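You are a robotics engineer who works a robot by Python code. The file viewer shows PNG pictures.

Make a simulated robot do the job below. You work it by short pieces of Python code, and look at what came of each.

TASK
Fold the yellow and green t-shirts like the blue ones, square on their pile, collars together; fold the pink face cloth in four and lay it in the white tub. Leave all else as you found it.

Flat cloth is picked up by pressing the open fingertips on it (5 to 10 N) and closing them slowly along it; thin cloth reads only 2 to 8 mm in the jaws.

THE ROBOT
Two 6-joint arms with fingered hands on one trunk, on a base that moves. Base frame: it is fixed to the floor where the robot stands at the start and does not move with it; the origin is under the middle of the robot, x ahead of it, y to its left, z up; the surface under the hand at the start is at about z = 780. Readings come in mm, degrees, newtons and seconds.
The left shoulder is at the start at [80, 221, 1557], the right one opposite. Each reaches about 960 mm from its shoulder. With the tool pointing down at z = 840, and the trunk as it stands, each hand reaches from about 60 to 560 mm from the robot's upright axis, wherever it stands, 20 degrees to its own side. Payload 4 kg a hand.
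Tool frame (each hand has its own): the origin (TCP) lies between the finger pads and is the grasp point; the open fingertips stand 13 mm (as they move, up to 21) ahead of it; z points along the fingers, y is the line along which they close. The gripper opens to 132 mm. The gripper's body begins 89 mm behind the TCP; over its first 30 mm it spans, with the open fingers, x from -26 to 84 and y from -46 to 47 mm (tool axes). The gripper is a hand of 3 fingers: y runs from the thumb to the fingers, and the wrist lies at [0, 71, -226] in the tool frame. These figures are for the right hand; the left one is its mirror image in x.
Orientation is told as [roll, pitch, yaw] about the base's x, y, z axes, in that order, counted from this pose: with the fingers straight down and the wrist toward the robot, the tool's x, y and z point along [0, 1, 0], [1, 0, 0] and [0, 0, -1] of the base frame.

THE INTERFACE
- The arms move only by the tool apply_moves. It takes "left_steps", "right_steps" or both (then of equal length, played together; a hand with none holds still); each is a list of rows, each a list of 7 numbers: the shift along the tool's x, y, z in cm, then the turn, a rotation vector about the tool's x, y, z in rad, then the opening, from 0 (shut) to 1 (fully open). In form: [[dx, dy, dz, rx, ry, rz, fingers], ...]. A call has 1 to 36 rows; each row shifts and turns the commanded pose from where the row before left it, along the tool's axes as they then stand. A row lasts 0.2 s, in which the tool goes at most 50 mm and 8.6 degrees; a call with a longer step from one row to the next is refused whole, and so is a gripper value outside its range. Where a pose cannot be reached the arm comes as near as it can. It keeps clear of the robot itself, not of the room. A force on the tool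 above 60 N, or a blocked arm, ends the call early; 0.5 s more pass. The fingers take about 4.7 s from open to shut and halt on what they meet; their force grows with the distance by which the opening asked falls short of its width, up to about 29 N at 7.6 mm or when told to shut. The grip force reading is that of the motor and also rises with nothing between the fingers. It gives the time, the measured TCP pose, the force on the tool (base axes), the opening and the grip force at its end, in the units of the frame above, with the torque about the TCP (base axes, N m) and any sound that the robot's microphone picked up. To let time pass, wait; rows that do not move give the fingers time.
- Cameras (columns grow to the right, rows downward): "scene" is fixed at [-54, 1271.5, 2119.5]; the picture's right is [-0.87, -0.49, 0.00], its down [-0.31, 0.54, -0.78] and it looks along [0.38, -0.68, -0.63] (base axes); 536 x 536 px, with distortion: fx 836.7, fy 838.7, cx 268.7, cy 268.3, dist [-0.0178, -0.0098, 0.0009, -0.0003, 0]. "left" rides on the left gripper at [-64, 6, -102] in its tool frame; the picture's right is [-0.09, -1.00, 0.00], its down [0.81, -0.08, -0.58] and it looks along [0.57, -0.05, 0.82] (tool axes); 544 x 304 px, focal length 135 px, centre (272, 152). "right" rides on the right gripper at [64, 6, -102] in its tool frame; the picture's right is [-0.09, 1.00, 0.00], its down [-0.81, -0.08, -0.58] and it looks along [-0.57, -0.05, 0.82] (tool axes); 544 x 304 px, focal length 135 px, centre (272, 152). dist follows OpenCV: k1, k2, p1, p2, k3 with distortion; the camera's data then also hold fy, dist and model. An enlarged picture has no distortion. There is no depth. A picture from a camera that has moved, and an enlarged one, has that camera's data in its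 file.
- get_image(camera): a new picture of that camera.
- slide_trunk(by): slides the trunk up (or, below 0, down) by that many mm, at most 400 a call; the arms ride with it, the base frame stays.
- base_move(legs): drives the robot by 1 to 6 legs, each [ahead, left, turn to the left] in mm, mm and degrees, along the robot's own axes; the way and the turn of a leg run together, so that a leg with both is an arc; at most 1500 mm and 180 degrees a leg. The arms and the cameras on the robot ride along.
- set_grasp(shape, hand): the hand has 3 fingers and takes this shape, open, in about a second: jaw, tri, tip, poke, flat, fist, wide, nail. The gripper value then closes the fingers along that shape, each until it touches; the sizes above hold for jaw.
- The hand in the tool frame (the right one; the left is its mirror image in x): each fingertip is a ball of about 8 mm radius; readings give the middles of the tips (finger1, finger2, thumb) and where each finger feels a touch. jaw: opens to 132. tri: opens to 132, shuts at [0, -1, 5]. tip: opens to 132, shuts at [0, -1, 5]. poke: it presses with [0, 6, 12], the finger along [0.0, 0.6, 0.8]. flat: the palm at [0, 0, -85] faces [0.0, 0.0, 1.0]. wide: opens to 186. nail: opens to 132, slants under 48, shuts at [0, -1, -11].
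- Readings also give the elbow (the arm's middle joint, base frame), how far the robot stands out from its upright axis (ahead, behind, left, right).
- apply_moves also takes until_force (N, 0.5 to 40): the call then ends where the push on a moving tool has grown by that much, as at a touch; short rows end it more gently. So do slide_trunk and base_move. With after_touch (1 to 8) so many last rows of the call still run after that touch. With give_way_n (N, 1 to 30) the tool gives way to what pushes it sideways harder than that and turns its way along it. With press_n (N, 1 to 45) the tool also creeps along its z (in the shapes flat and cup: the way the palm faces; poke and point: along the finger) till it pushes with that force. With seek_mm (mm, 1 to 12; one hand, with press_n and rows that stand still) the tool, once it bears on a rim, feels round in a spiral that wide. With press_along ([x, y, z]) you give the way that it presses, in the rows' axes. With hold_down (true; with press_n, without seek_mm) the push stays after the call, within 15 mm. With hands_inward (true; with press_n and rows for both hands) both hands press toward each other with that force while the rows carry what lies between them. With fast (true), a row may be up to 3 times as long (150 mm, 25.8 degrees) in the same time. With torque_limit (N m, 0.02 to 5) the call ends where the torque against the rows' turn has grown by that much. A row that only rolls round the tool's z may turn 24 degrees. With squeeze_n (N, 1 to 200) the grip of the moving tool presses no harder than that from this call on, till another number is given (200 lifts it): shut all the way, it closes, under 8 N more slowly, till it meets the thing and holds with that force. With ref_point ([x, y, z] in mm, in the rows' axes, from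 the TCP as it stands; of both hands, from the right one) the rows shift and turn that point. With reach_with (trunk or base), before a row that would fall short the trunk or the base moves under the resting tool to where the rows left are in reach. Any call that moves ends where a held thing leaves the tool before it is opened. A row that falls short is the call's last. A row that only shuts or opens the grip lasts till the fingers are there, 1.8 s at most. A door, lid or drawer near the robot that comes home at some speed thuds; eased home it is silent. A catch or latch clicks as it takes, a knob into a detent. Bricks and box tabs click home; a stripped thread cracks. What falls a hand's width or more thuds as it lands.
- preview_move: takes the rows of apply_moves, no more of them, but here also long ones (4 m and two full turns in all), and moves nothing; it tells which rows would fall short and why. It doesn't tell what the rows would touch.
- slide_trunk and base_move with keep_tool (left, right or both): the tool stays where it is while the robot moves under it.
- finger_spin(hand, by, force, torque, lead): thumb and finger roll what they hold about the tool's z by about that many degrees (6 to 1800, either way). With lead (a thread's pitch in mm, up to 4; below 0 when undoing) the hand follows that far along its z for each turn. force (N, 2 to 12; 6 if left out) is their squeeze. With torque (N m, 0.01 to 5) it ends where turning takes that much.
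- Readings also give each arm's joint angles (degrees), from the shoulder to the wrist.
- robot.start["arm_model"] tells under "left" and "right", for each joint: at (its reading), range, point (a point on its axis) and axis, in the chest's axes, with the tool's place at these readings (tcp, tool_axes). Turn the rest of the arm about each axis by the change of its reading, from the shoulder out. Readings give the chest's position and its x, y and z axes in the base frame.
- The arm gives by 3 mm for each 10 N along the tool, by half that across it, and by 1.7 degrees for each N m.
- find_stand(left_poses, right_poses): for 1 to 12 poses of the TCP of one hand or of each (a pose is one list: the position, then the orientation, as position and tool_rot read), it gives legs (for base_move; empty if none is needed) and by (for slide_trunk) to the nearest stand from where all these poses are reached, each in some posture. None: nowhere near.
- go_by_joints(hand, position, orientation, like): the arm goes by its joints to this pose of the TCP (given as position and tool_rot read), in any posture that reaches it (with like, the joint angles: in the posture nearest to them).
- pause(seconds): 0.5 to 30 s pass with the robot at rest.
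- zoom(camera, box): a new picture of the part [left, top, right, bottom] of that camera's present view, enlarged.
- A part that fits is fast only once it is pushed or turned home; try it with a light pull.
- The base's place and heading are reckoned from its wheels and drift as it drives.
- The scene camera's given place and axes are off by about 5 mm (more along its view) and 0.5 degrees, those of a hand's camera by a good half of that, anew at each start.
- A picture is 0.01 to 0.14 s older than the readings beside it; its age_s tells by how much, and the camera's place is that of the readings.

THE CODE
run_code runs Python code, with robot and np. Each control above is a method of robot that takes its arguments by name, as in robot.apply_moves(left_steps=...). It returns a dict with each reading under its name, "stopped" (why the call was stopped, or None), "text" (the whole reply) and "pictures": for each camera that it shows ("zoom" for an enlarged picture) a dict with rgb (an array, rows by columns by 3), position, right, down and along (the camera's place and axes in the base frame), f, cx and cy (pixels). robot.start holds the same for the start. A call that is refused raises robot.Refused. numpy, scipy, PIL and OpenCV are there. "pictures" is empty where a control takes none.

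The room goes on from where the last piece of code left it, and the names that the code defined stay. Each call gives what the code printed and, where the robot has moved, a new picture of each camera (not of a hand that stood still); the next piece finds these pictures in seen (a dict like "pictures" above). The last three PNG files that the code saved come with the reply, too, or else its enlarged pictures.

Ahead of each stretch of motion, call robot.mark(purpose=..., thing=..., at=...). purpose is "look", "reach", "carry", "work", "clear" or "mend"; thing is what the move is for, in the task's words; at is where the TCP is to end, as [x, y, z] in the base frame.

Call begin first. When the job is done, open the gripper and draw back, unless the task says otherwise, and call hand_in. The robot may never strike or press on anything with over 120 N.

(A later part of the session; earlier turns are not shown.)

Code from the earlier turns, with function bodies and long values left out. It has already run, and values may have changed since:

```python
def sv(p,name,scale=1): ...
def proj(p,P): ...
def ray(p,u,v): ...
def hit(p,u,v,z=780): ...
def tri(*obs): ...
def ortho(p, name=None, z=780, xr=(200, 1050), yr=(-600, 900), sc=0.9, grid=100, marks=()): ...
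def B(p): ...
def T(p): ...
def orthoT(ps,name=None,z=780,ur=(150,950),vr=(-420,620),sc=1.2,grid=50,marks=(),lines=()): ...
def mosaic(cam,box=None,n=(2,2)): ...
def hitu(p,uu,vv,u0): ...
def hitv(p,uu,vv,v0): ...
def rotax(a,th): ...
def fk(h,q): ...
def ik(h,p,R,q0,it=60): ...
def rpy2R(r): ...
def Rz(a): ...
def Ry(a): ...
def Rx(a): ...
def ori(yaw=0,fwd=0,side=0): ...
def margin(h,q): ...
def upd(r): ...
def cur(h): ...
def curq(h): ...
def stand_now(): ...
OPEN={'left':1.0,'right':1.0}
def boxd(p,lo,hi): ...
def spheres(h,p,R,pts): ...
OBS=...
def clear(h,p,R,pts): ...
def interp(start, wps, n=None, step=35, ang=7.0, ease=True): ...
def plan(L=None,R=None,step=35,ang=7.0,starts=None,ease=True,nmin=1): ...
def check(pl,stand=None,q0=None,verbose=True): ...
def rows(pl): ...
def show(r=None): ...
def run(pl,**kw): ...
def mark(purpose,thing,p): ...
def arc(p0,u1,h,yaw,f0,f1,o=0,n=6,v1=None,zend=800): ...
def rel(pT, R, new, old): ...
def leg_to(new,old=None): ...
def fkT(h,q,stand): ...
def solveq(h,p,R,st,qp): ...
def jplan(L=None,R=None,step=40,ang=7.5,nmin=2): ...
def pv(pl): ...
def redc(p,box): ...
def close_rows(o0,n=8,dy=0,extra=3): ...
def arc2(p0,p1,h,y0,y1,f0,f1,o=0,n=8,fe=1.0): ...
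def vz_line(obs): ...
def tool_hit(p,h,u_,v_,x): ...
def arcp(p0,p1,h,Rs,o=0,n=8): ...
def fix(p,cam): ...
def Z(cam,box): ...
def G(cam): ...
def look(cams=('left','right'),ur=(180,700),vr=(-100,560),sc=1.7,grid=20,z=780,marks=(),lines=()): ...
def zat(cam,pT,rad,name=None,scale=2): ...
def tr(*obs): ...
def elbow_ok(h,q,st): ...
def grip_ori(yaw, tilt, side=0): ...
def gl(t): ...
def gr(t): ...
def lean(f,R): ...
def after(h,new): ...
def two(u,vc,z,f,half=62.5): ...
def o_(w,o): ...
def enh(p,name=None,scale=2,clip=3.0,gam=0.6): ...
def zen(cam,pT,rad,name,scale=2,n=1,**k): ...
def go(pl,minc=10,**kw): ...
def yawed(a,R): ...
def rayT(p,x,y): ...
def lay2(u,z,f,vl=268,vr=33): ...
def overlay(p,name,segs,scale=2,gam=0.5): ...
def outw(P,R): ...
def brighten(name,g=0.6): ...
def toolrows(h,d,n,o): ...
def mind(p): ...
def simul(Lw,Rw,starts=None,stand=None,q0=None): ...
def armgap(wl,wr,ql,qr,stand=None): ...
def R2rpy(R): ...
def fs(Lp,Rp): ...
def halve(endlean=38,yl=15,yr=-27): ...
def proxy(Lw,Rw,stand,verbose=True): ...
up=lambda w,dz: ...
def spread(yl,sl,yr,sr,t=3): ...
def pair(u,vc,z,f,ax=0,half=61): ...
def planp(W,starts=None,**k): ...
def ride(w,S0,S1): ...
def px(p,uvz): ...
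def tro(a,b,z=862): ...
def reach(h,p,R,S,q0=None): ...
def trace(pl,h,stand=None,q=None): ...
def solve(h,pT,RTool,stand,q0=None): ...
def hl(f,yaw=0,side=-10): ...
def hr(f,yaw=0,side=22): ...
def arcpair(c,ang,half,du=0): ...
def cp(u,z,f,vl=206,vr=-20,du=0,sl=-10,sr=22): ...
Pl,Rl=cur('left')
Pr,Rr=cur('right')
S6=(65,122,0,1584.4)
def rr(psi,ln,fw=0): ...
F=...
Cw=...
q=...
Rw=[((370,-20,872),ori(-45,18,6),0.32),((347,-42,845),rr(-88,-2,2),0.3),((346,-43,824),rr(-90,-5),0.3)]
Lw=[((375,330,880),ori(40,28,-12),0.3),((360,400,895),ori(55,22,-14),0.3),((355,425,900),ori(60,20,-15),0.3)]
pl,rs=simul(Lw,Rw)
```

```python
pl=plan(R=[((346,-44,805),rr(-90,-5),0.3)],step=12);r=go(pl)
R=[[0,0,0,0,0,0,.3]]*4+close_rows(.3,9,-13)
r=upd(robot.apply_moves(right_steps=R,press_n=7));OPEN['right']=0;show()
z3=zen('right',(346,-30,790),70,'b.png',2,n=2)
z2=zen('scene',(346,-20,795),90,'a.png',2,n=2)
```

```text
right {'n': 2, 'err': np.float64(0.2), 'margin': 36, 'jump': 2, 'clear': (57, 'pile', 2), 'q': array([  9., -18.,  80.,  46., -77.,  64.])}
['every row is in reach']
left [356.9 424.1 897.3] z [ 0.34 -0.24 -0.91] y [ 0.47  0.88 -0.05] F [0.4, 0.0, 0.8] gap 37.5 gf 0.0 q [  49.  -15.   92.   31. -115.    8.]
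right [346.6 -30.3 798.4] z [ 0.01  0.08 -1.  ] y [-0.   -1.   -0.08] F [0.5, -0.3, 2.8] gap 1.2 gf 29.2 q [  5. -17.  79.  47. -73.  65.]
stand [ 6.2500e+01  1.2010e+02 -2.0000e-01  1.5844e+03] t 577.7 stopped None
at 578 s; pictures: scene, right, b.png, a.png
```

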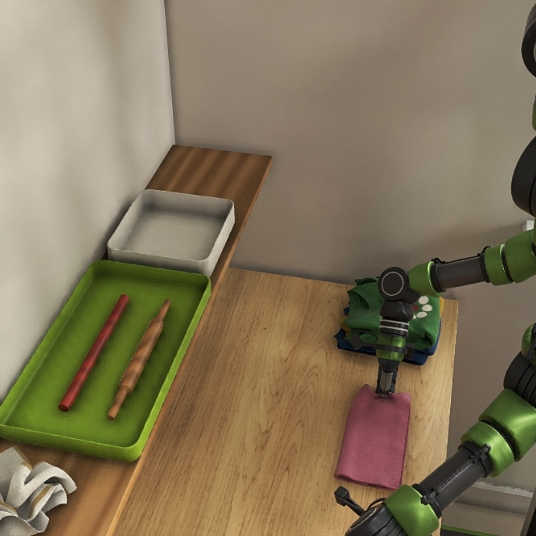

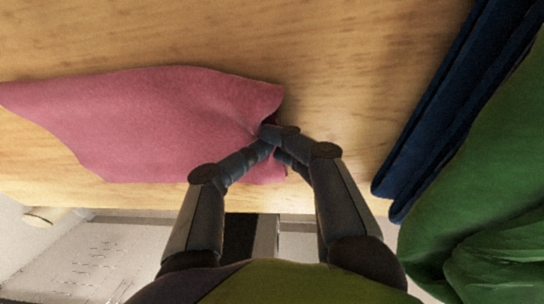

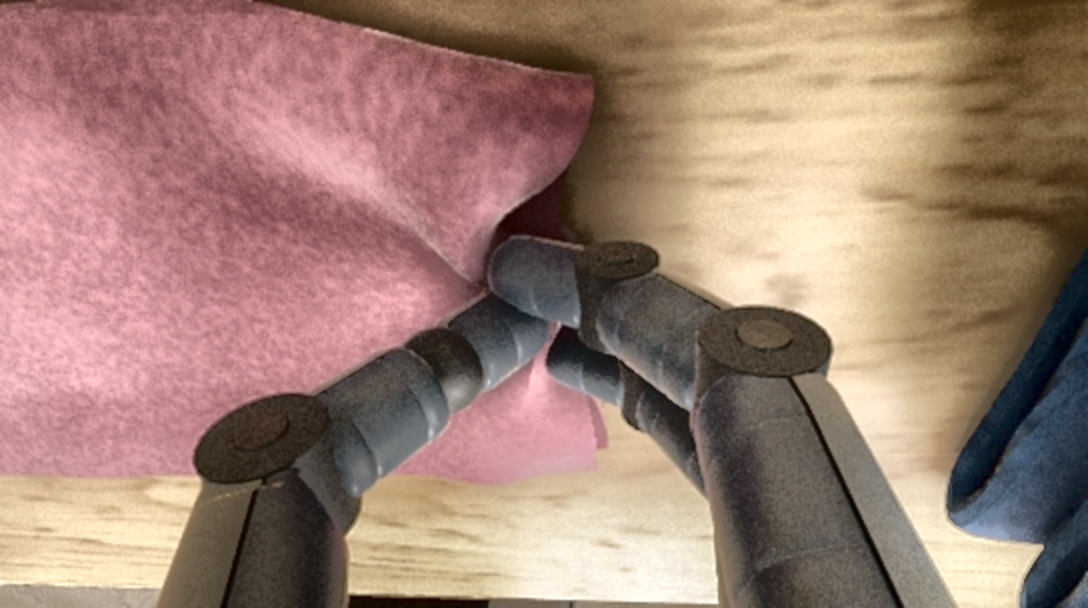

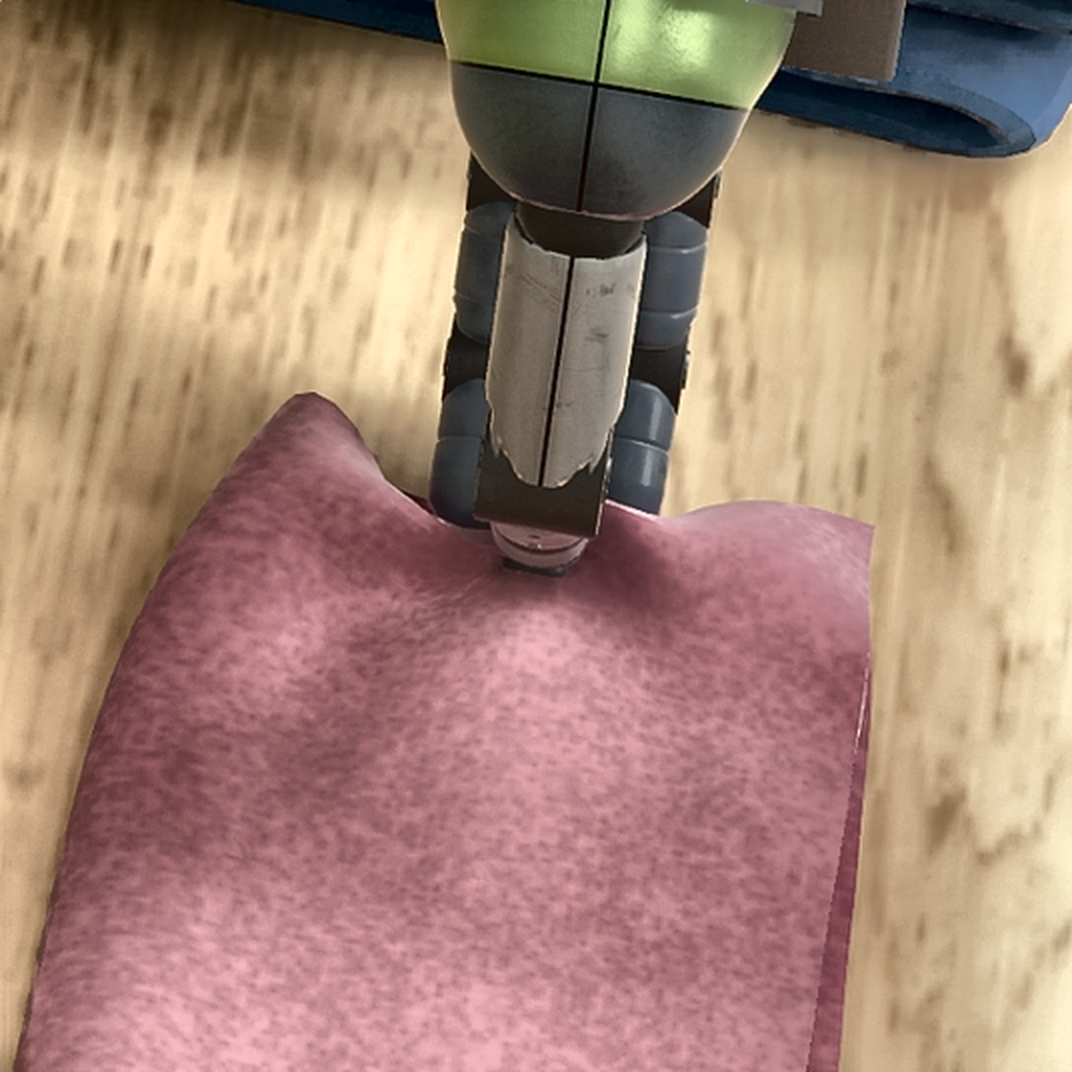

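```python
mark('mend','pink face cloth',(349,-33,803))
pl=plan(R=[((347,-34,805),rr(-90,-6),0.2),((349,-34,809),rr(-90,-6),0.42)],nmin=7);r=go(pl);show()
print(r['text'][:1800])
z3=zen('right',(346,-30,790),70,'b.png',2,n=2)
z2=zen('scene',(346,-20,795),90,'a.png',2,n=2)
```

```text
right {'n': 7, 'err': np.float64(0.0), 'margin': 39, 'jump': 1, 'clear': (50, 'table', 0), 'q': array([  7., -18.,  80.,  47., -76.,  65.])}
['every row is in reach']
left [357.  423.9 897.3] z [ 0.34 -0.24 -0.91] y [ 0.47  0.88 -0.05] F [0.4, -0.1, 0.7] gap 37.5 gf 0.1 q [  49.  -15.   92.   31. -115.    8.]
right [348.4 -34.4 807.5] z [-0.01  0.11 -0.99] y [ 0.01 -0.99 -0.11] F [1.1, -0.1, 0.1] gap 54.3 gf 0.0 q [  8. -17.  80.  47. -77.  65.]
stand [ 6.2500e+01  1.2010e+02 -2.0000e-01  1.5844e+03] t 579.7 stopped None
time_s: 579.7
left_position: [221.9, 507.8, 897.3]
left_tool_rot: [-24.5, 3.0, 78.5]
left_wrist_force: [0.4, -0.1, 0.7]
left_moment: [0.11, 0.11, -0.01]
left_finger_gap: 37.5
left_gripper_force: 0.1
left_shape: jaw
left_fingertips: [[-12.1, 27.5, 4.5], [11.3, 26.4, 4.3], [-0.1, -27.6, 4.4]]
left_joint angles: [48.9, -15.2, 0.0, 92.3, 30.8, -115.2, 8.1]
left_elbow: [11.0, 310.0, 1213.0]
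right_position: [343.8, 66.0, 807.5]
right_tool_rot: [-0.5, 6.1, -73.2]
right_wrist_force: [1.1, -0.1, 0.1]
right_moment: [0.01, 0.19, 0.0]
right_finger_gap: 54.3
right_gripper_force: 0.0
right_shape: jaw
right_fingertips: [[12.5, 35.2, 6.0], [-11.5, 35.0, 4.6], [-0.2, -36.9, 3.4]]
right_joint angles: [7.7, -17.1, 0.0, 79.9, 47.0, -77.1, 65.1]
right_elbow: [89.0, -68.0, 1215.0]
right joints allow a turn about the tool's z of: [70.0, -260.0]
trunk travel left (down, up): [-837.0, 3.0]
robot x, y, heading: [25.8, 132.9, 16.3]
stands out: [380.0, 290.0, 480.0, 310.0]
chest position: [23.8, 132.8, 1584.4]
chest axes: [[0.9586, 0.2847, -0.0007], [-0.2847, 0.9586, -0.0002], [0.0006, 0.0004, 1.0]]
stops so far: 1
at 580 s; pictures: scene, right, b.png, a.png
```

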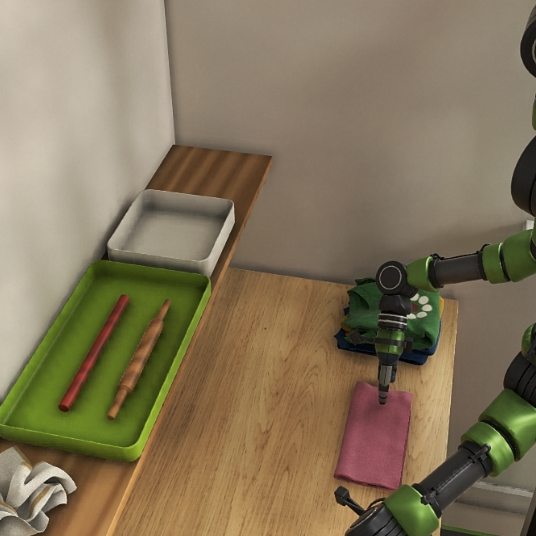

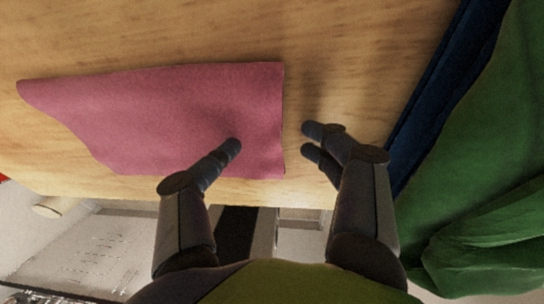

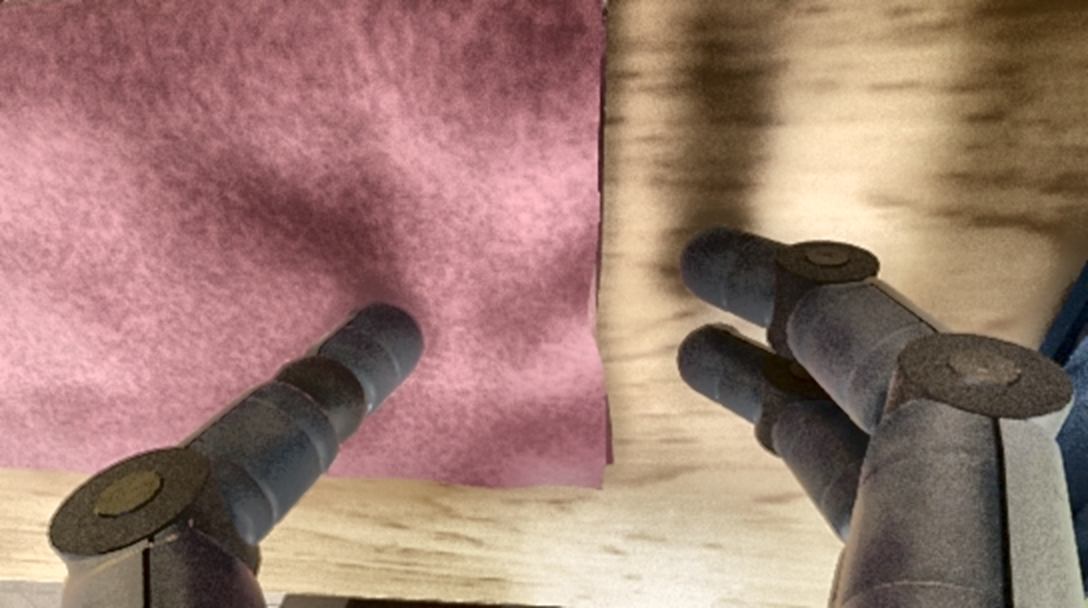

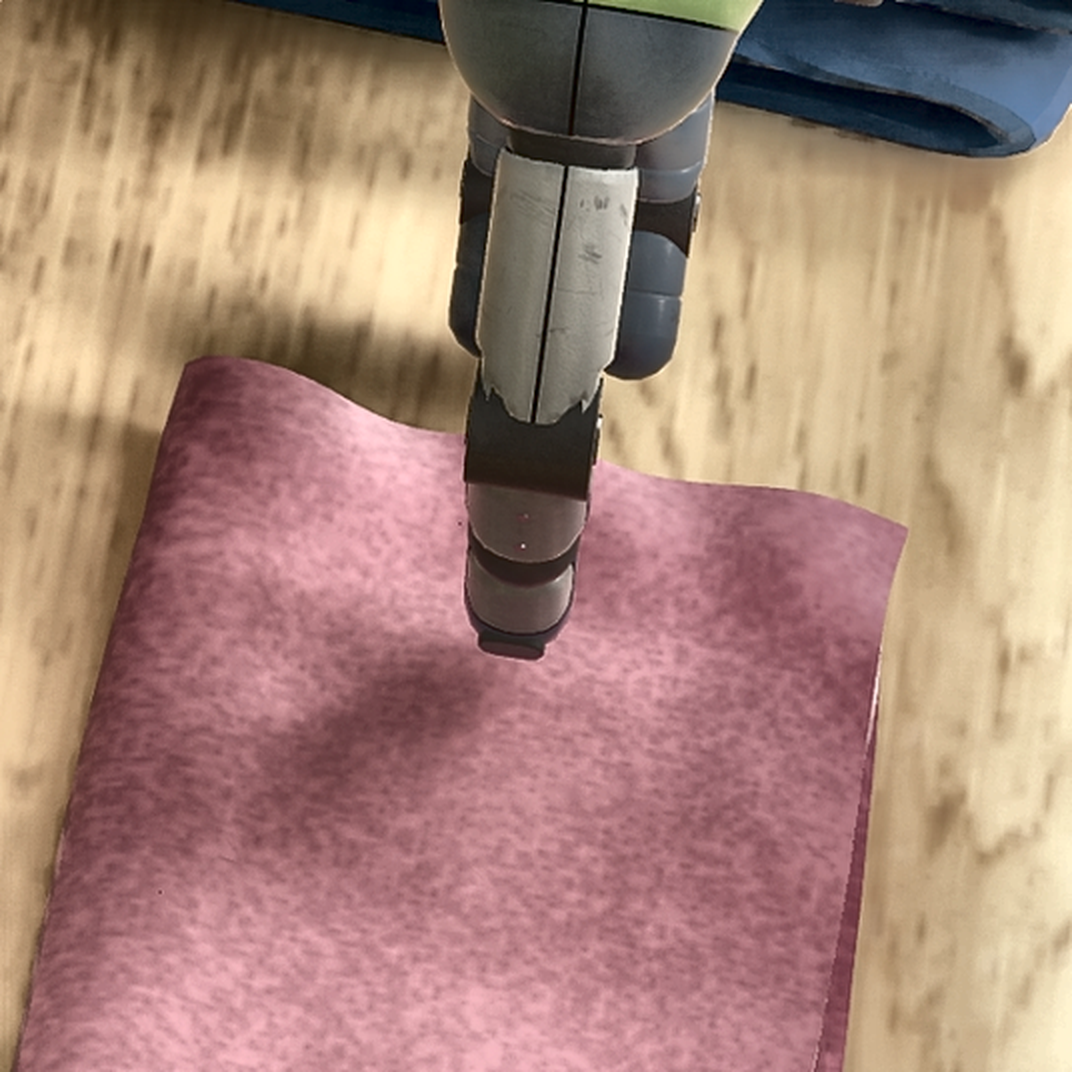

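```python
print(cur('right'), OPEN)
print(OBS)
look(['scene','left','right'],(230,480),(-120,260),2.5,20,786)
```

```text
(array([348.3872376 , -34.36237301, 807.5       ]), array([[ 0.99994336,  0.00520632, -0.00928279],
       [ 0.00616307, -0.99432431,  0.10621288],
       [-0.00867713, -0.10626407, -0.99430008]])) {'left': 0.3, 'right': 0.42}
{'shelf': ([665, -400, 1106], [930, 900, 1132]), 'tray': ([672, 60, 1132], [930, 560, 1175]), 'tub': ([680, -160, 1132], [930, 80, 1200]), 'wallR': ([-900, -900, 0], [1000, -397, 3000]), 'wallB': ([912, -900, 0], [1200, 900, 3000]), 'table': ([203, -380, 740], [905, 515, 780]), 'counter': ([400, 518, 780], [930, 1200, 848]), 'pile': ([245, -330, 780], [490, -140, 862])}
at 580 s; pictures: a.png, b.png, c.png
```

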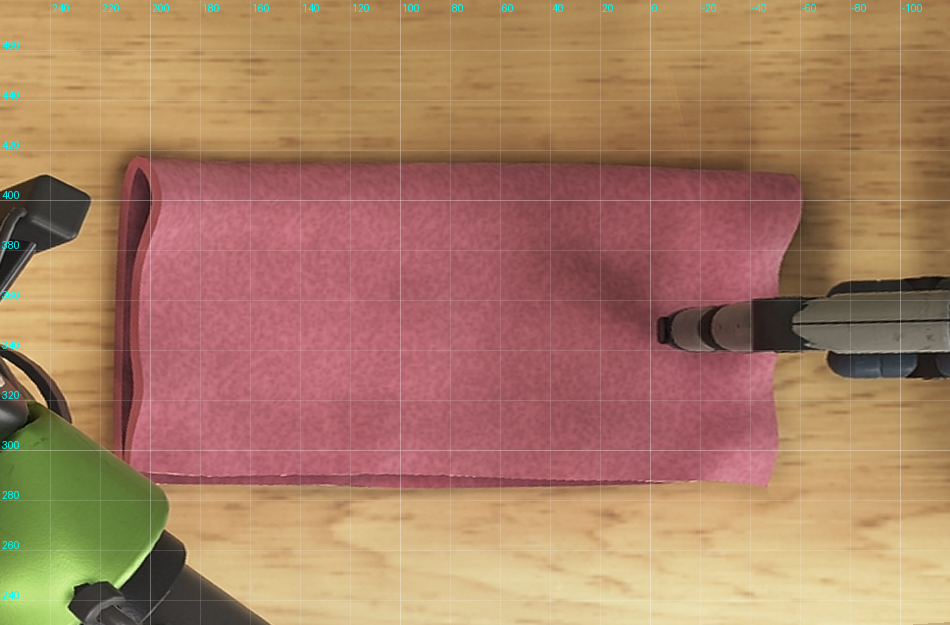

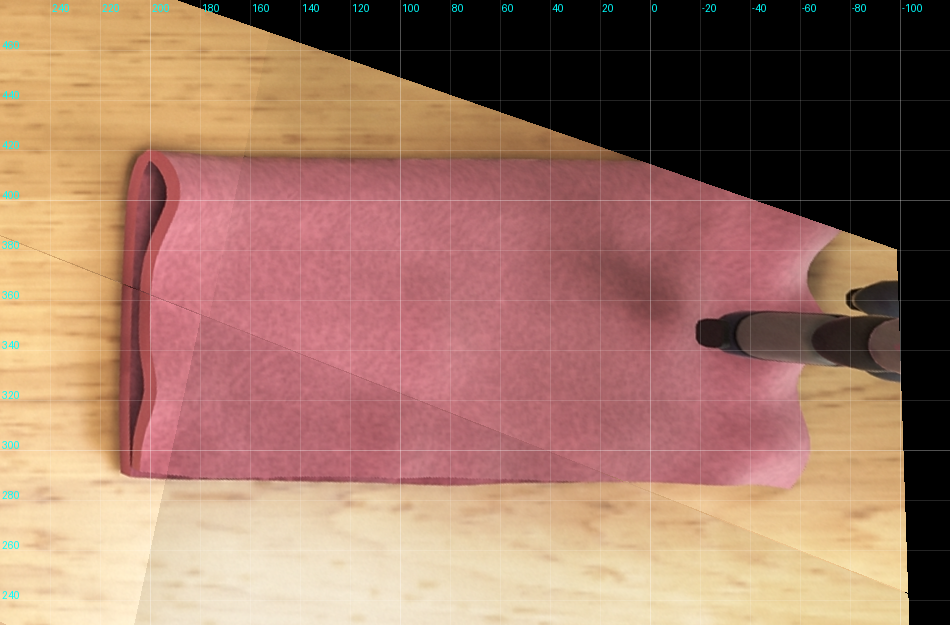

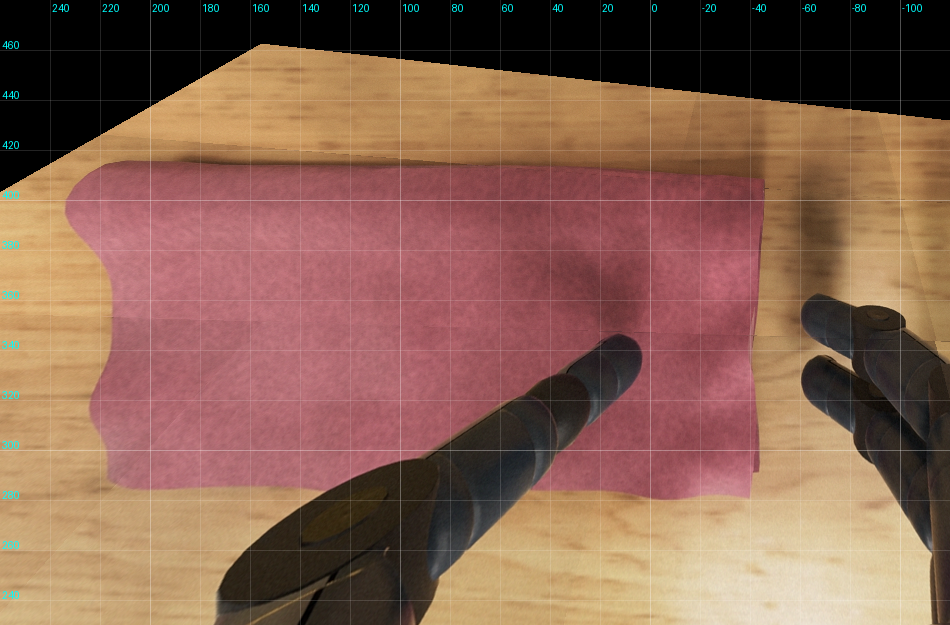

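```python
mark('reach','pink face cloth',(348,-34,796))
r=upd(robot.apply_moves(right_steps=[[0,0,0.4,0,0,0,0.42]]*2+[[0,0,0,0,0,0,0.42]]*6,press_n=8))
print(r['text'][:1500]); print(cur('right'))
```

```text
time_s: 582.0
left_position: [221.5, 508.0, 897.4]
left_tool_rot: [-24.5, 3.0, 78.5]
left_wrist_force: [0.4, -0.1, 0.6]
left_mean force: [0.45, 0.02, 0.72]
left_moment: [0.09, 0.1, 0.0]
left_finger_gap: 37.5
left_gripper_force: 0.1
left_shape: jaw
left_fingertips: [[-12.1, 27.5, 4.5], [11.3, 26.4, 4.3], [-0.1, -27.6, 4.4]]
left_joint angles: [48.9, -15.2, 0.0, 92.2, 30.8, -115.2, 8.1]
left_elbow: [11.0, 310.0, 1213.0]
right_position: [344.0, 66.9, 797.8]
right_tool_rot: [-0.3, 5.8, -73.3]
right_wrist_force: [0.0, -0.2, 7.8]
right_mean force: [-0.04, -1.33, 9.19]
right_moment: [-0.16, 0.08, -0.01]
right_finger_gap: 55.5
right_gripper_force: 0.1
right_shape: jaw
right_fingertips: [[12.5, 35.2, 5.1], [-11.0, 36.1, 5.8], [-0.1, -36.2, 2.9]]
right_touch: [[13.5, 35.6, 14.4], [-9.8, 36.7, 14.3], -]
right_joint angles: [7.3, -16.3, 0.0, 77.3, 47.3, -75.4, 64.1]
right_elbow: [95.0, -68.0, 1214.0]
right joints allow a turn about the tool's z of: [70.0, -260.0]
trunk travel left (down, up): [-837.0, 3.0]
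robot x, y, heading: [25.8, 133.0, 16.3]
stands out: [380.0, 290.0, 480.0, 310.0]
chest position: [23.0, 133.0, 1584.4]
chest axes: [[0.9586, 0.2847, -0.0003], [-0.2847, 0.9586, -0.0005], [0.0001, 0.0005, 1.0]]
stops so far: 1
(array([348.83461536, -33.55623832, 797.8       ]), array([[ 0.99997835,  0.00347278, -0.00558868],
       [ 0.00401973, -0.99487465,  0.10103602],
       [-0.00520916, -0.1010563 , -0.99486707]]))
at 582 s; pictures: scene, right
```

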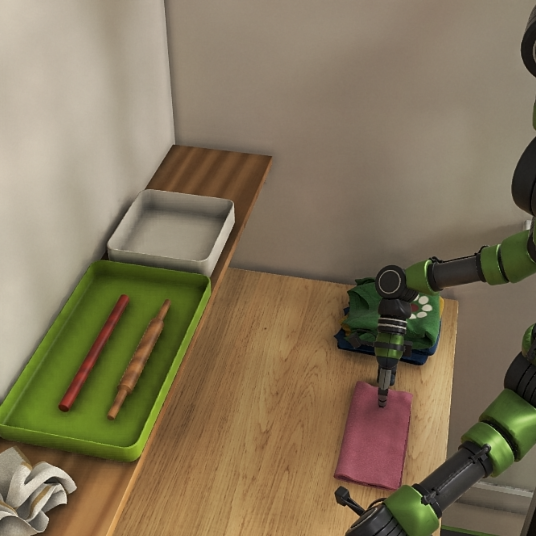

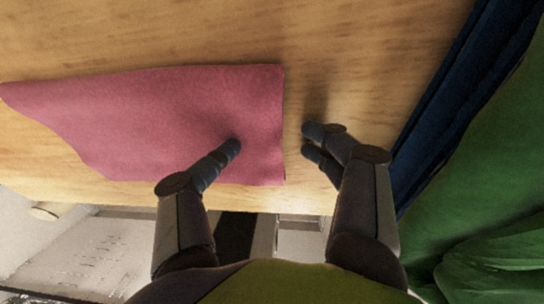

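```python
from scipy.spatial.transform import Rotation as Rot_
rv=Rot_.from_matrix(rr(-90,-6).T@rr(-90,-3.5)).as_rotvec();print(rv)
mark('work','pink face cloth',(348,-24,795))
Rr=[[0,0,0.06,rv[0]/2,0,0,0.42]]*2+[[0,0,0,0,0,0,0.42]]*2
c=close_rows(0.42,12,-10)
for i in range(12): c[i][2]=0.022
r=upd(robot.apply_moves(right_steps=Rr+c,press_n=9)); OPEN['right']=0
print({k:r[k] for k in r if k.startswith('right') and 'joint' not in k}, r['stopped']); print(cur('right'))
z=zen('right',(349,-24,795),70,'d.png',2); z=zen('left',(349,-24,795),90,'e.png',2); z=zen('scene',(349,0,795),120,'f.png',2)
```

```text
[-0.04363323  0.          0.        ]
{'right_position': [341.7, 76.3, 793.8], 'right_tool_rot': [-0.1, 3.6, -73.3], 'right_wrist_force': [1.1, -3.1, 9.1], 'right_mean force': [1.14, -2.98, 8.5], 'right_moment': [0.08, 0.16, 0.02], 'right_finger_gap': 14.1, 'right_gripper_force': 28.5, 'right_shape': 'jaw', 'right_fingertips': [[12.1, 10.8, 2.5], [-11.7, 13.1, 3.8], [-0.2, -6.9, 0.4]], 'right_elbow': [95.0, -74.0, 1214.0]} None
(array([349.29907421, -23.89009751, 793.8       ]), array([[ 0.999992  ,  0.00348376, -0.0019645 ],
       [ 0.00360024, -0.99802065,  0.06278395],
       [-0.00174188, -0.06279052, -0.99802521]]))
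at 590 s; pictures: scene, right, d.png, e.png, f.png
```

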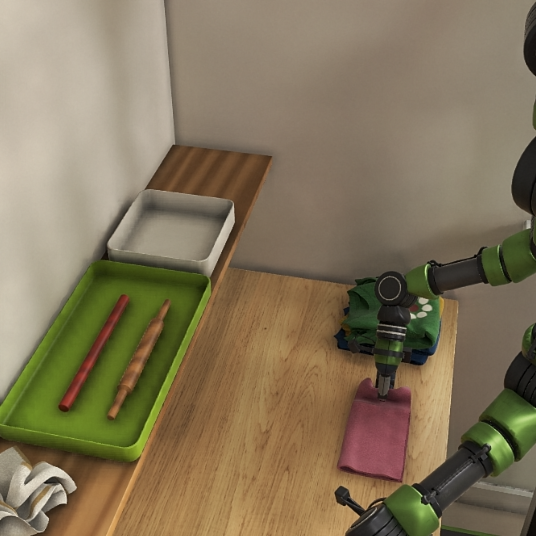

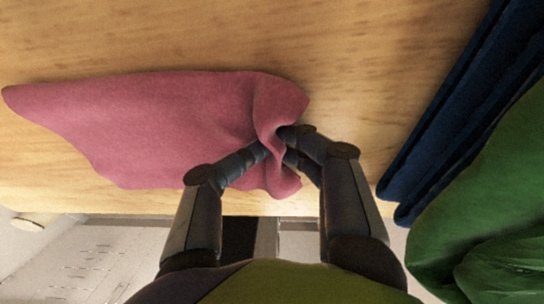

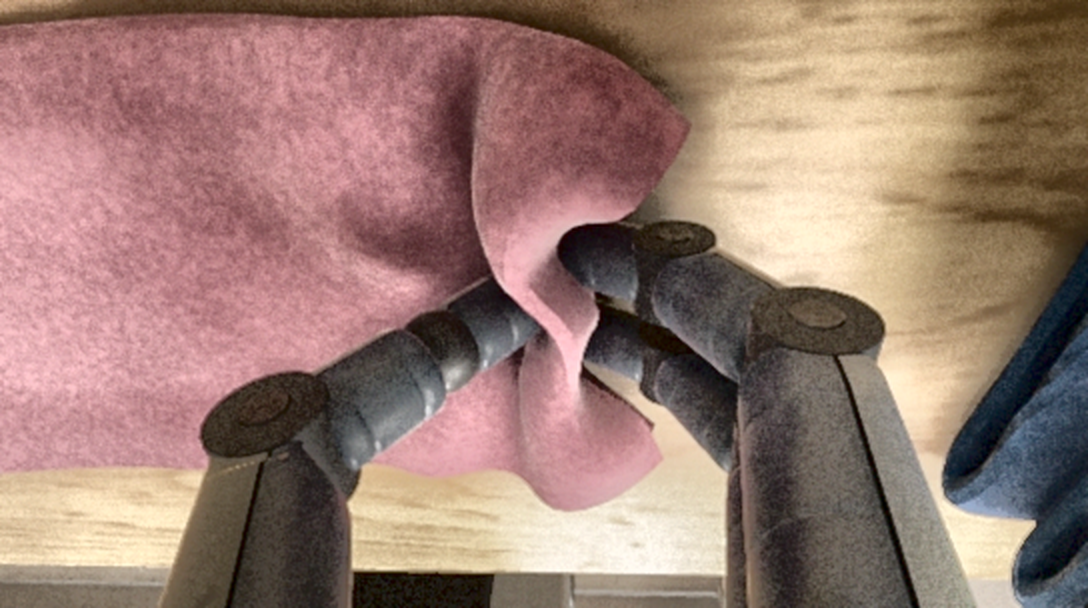

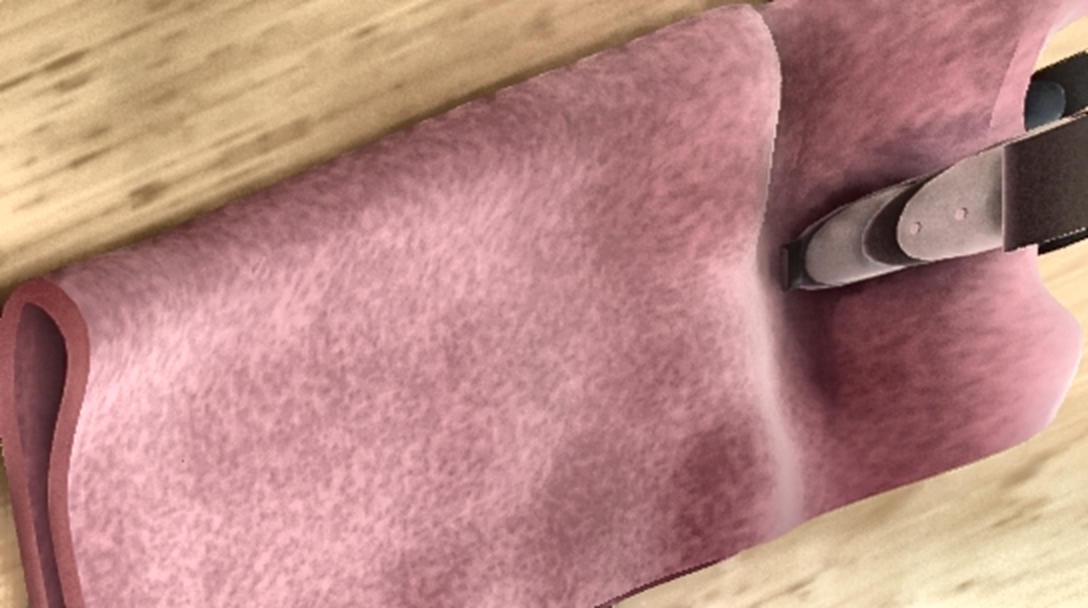

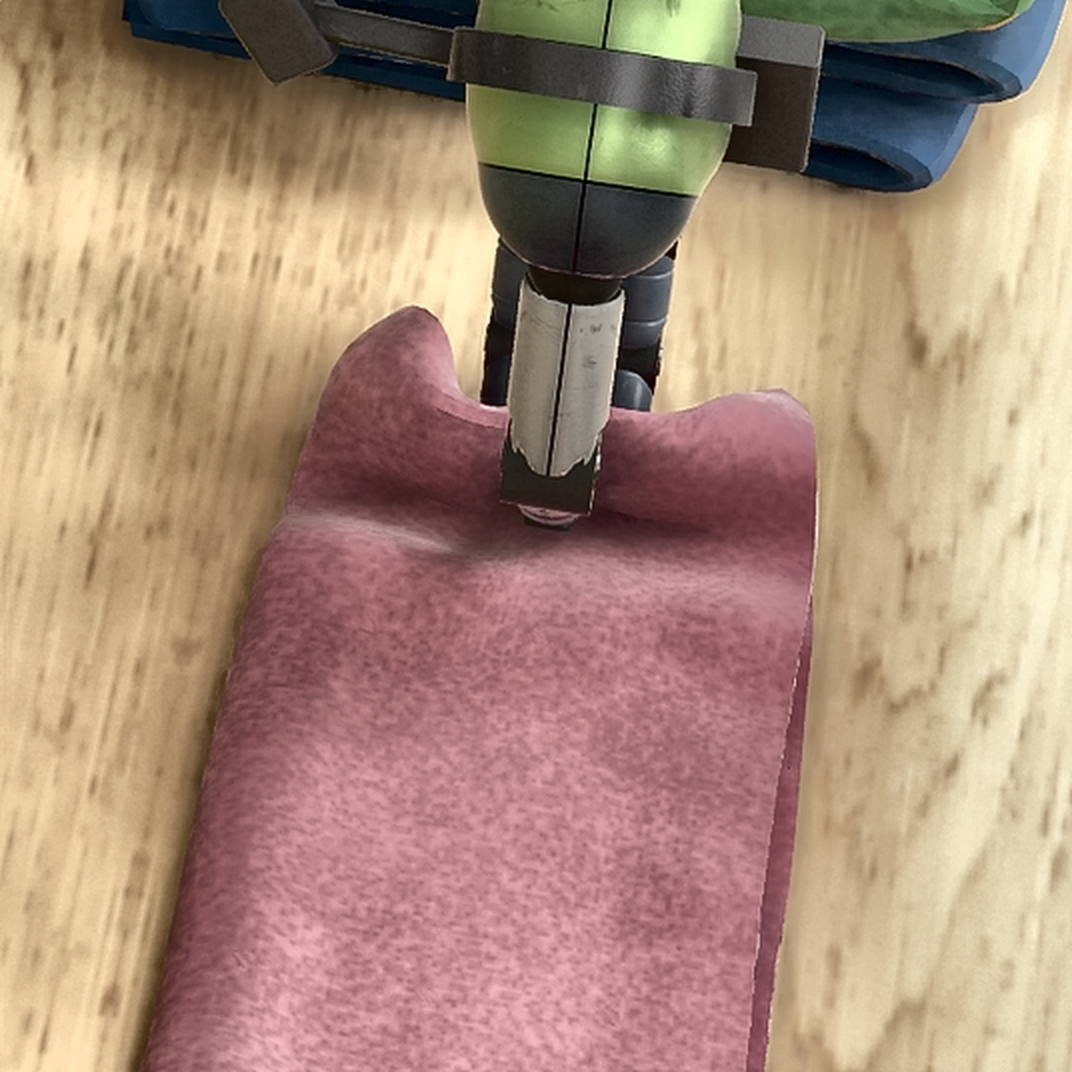

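```python
mark('work','pink face cloth',(349,20,875))
pl=plan(R=[((349,-20,828),rr(-90,4),0),((349,22,878),rr(-90,20),0)],step=16)
r=go(pl,minc=-50)
print(r['right_finger_gap'],cur('right')[0])
look(['scene'],(230,480),(-120,260),2.5,20,786)
z=zen('right',(349,10,840),130,'d.png',2); z=zen('left',(349,60,830),150,'e.png',2)
```

```text
right {'n': 8, 'err': np.float64(0.0), 'margin': 44, 'jump': 8, 'clear': (46, 'table', 0), 'q': array([-33., -18.,  97.,  18., -69., 118.])}
['every row is in reach']
11.4 [347.93898892  22.92400472 875.6       ]
at 592 s; pictures: scene, right, a.png, d.png, e.png
```

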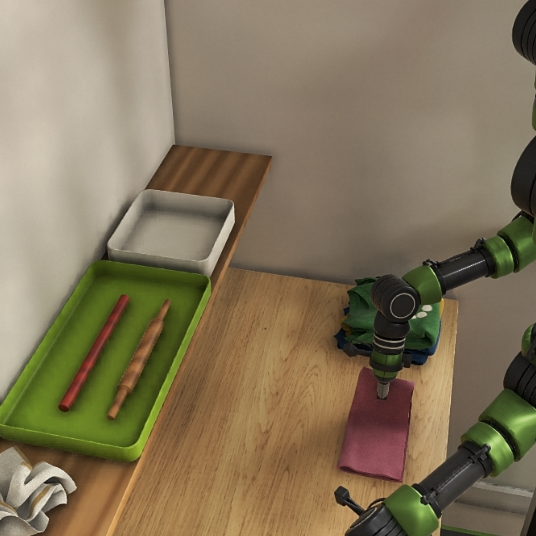

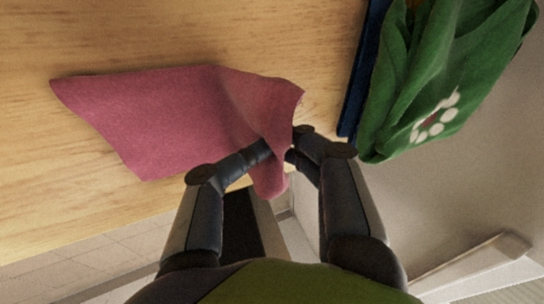

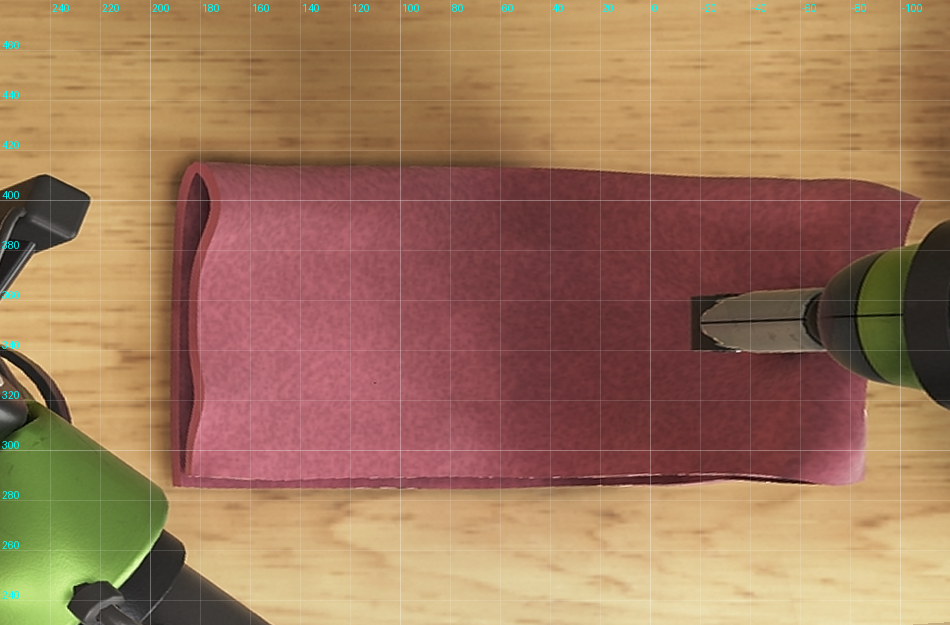

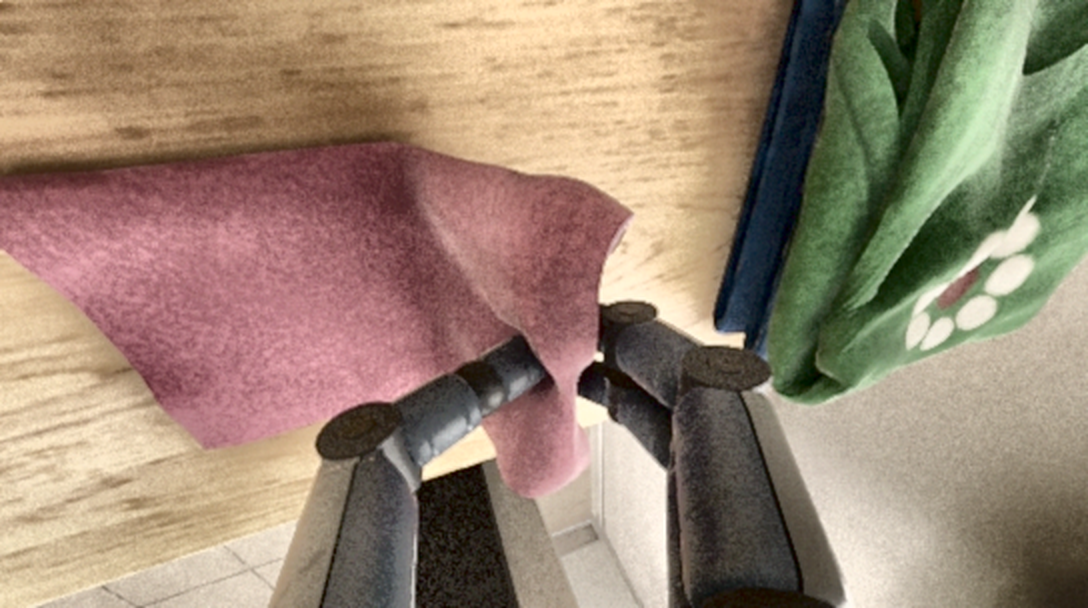

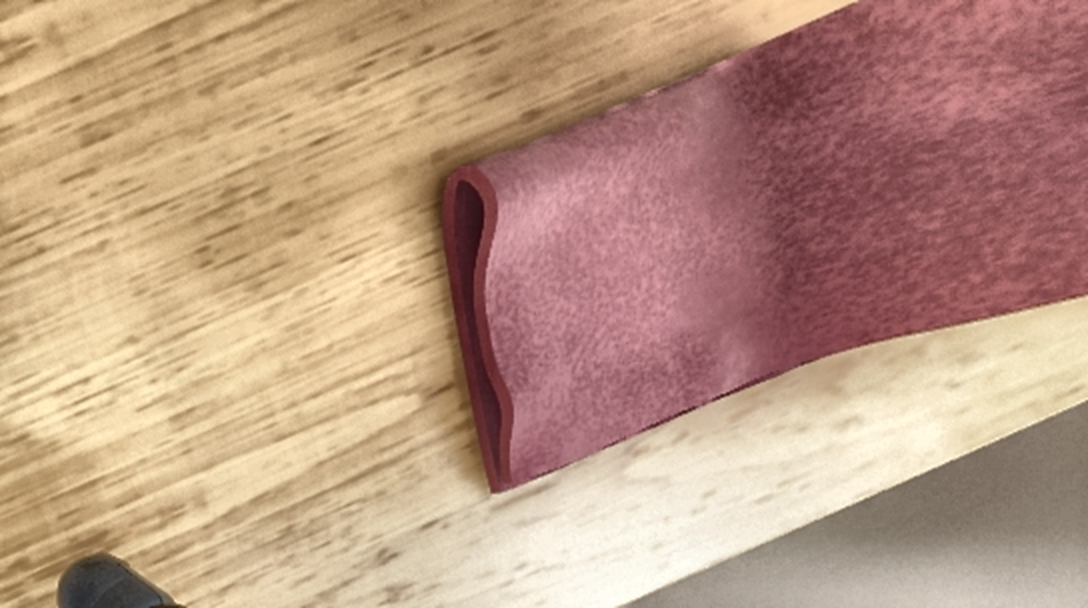

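```python
mark('work','pink face cloth',(349,148,820))
pl=plan(R=[((349,68,890),rr(-90,30),0),((349,112,853),rr(-90,40),0),((349,146,821),rr(-90,46),0)],step=14)
r=go(pl,minc=-50)
print(r['right_finger_gap'],cur('right')[0],r['right_wrist_force'])
look(['right'],(230,480),(-40,260),3,20,792)
z=zen('scene',(349,130,800),130,'d.png',2); z=zen('left',(349,150,800),110,'e.png',2)
```

```text
right {'n': 12, 'err': np.float64(0.0), 'margin': 20, 'jump': 9, 'clear': (55, 'table', 12), 'q': array([-60.,  16.,  43.,  -3., -65., 152.])}
['every row is in reach']
11.1 [349.88627557 146.04093318 820.3       ] [0.3, -2.0, 0.7]
at 595 s; pictures: scene, right, a.png, d.png, e.png
```

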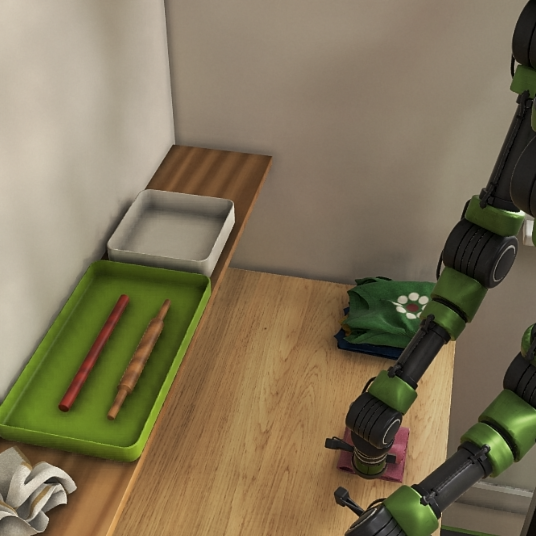

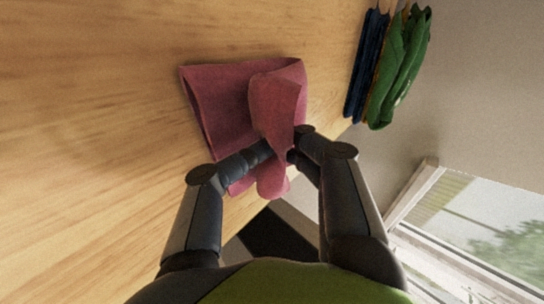

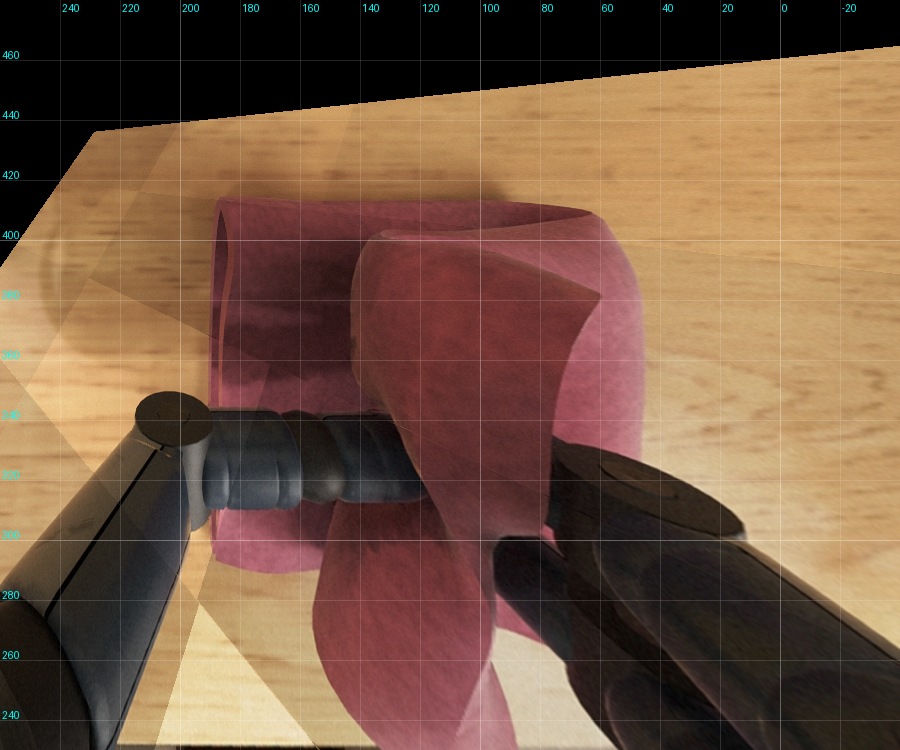

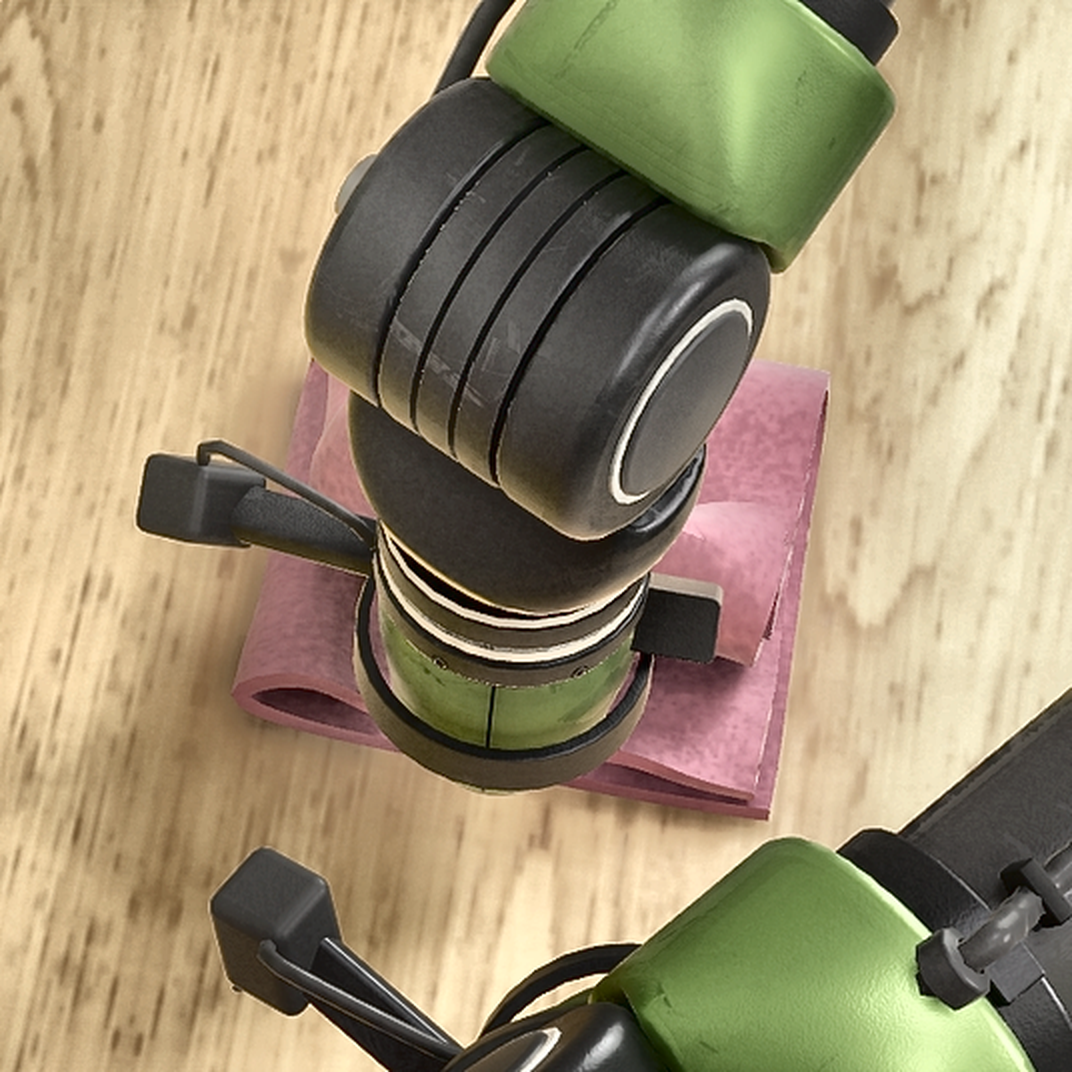

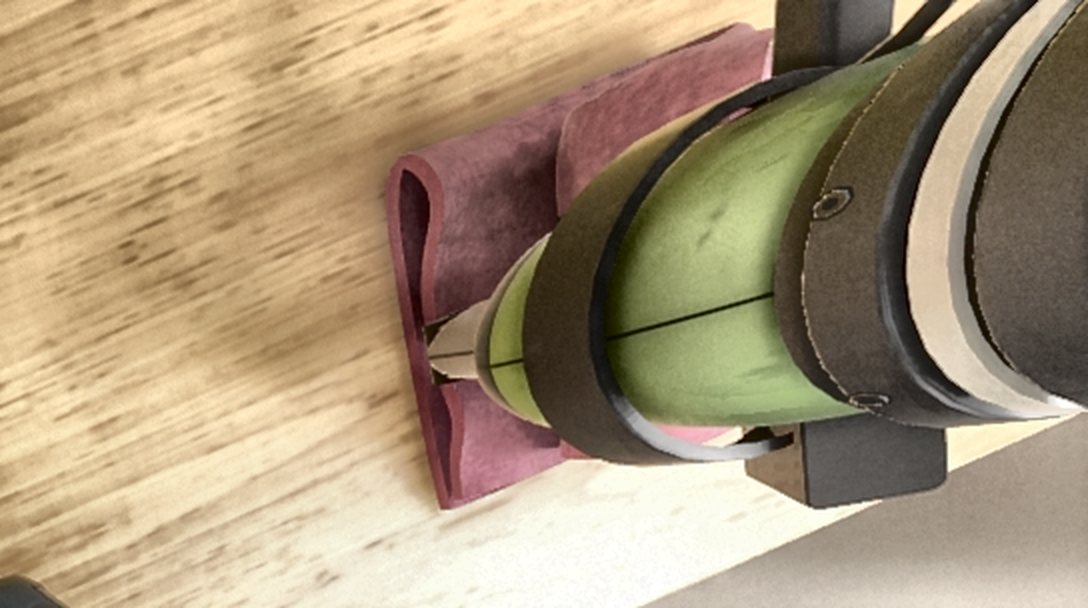

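```python
zr=zen('right',(360,135,810),75,'d.png',2,n=2); zs=zen('scene',(345,130,800),100,'e.png',2,n=2); zl=zen('left',(380,130,800),80,'f.png',2,n=2)
```

```text
at 595 s; pictures: d.png, e.png, f.png
```

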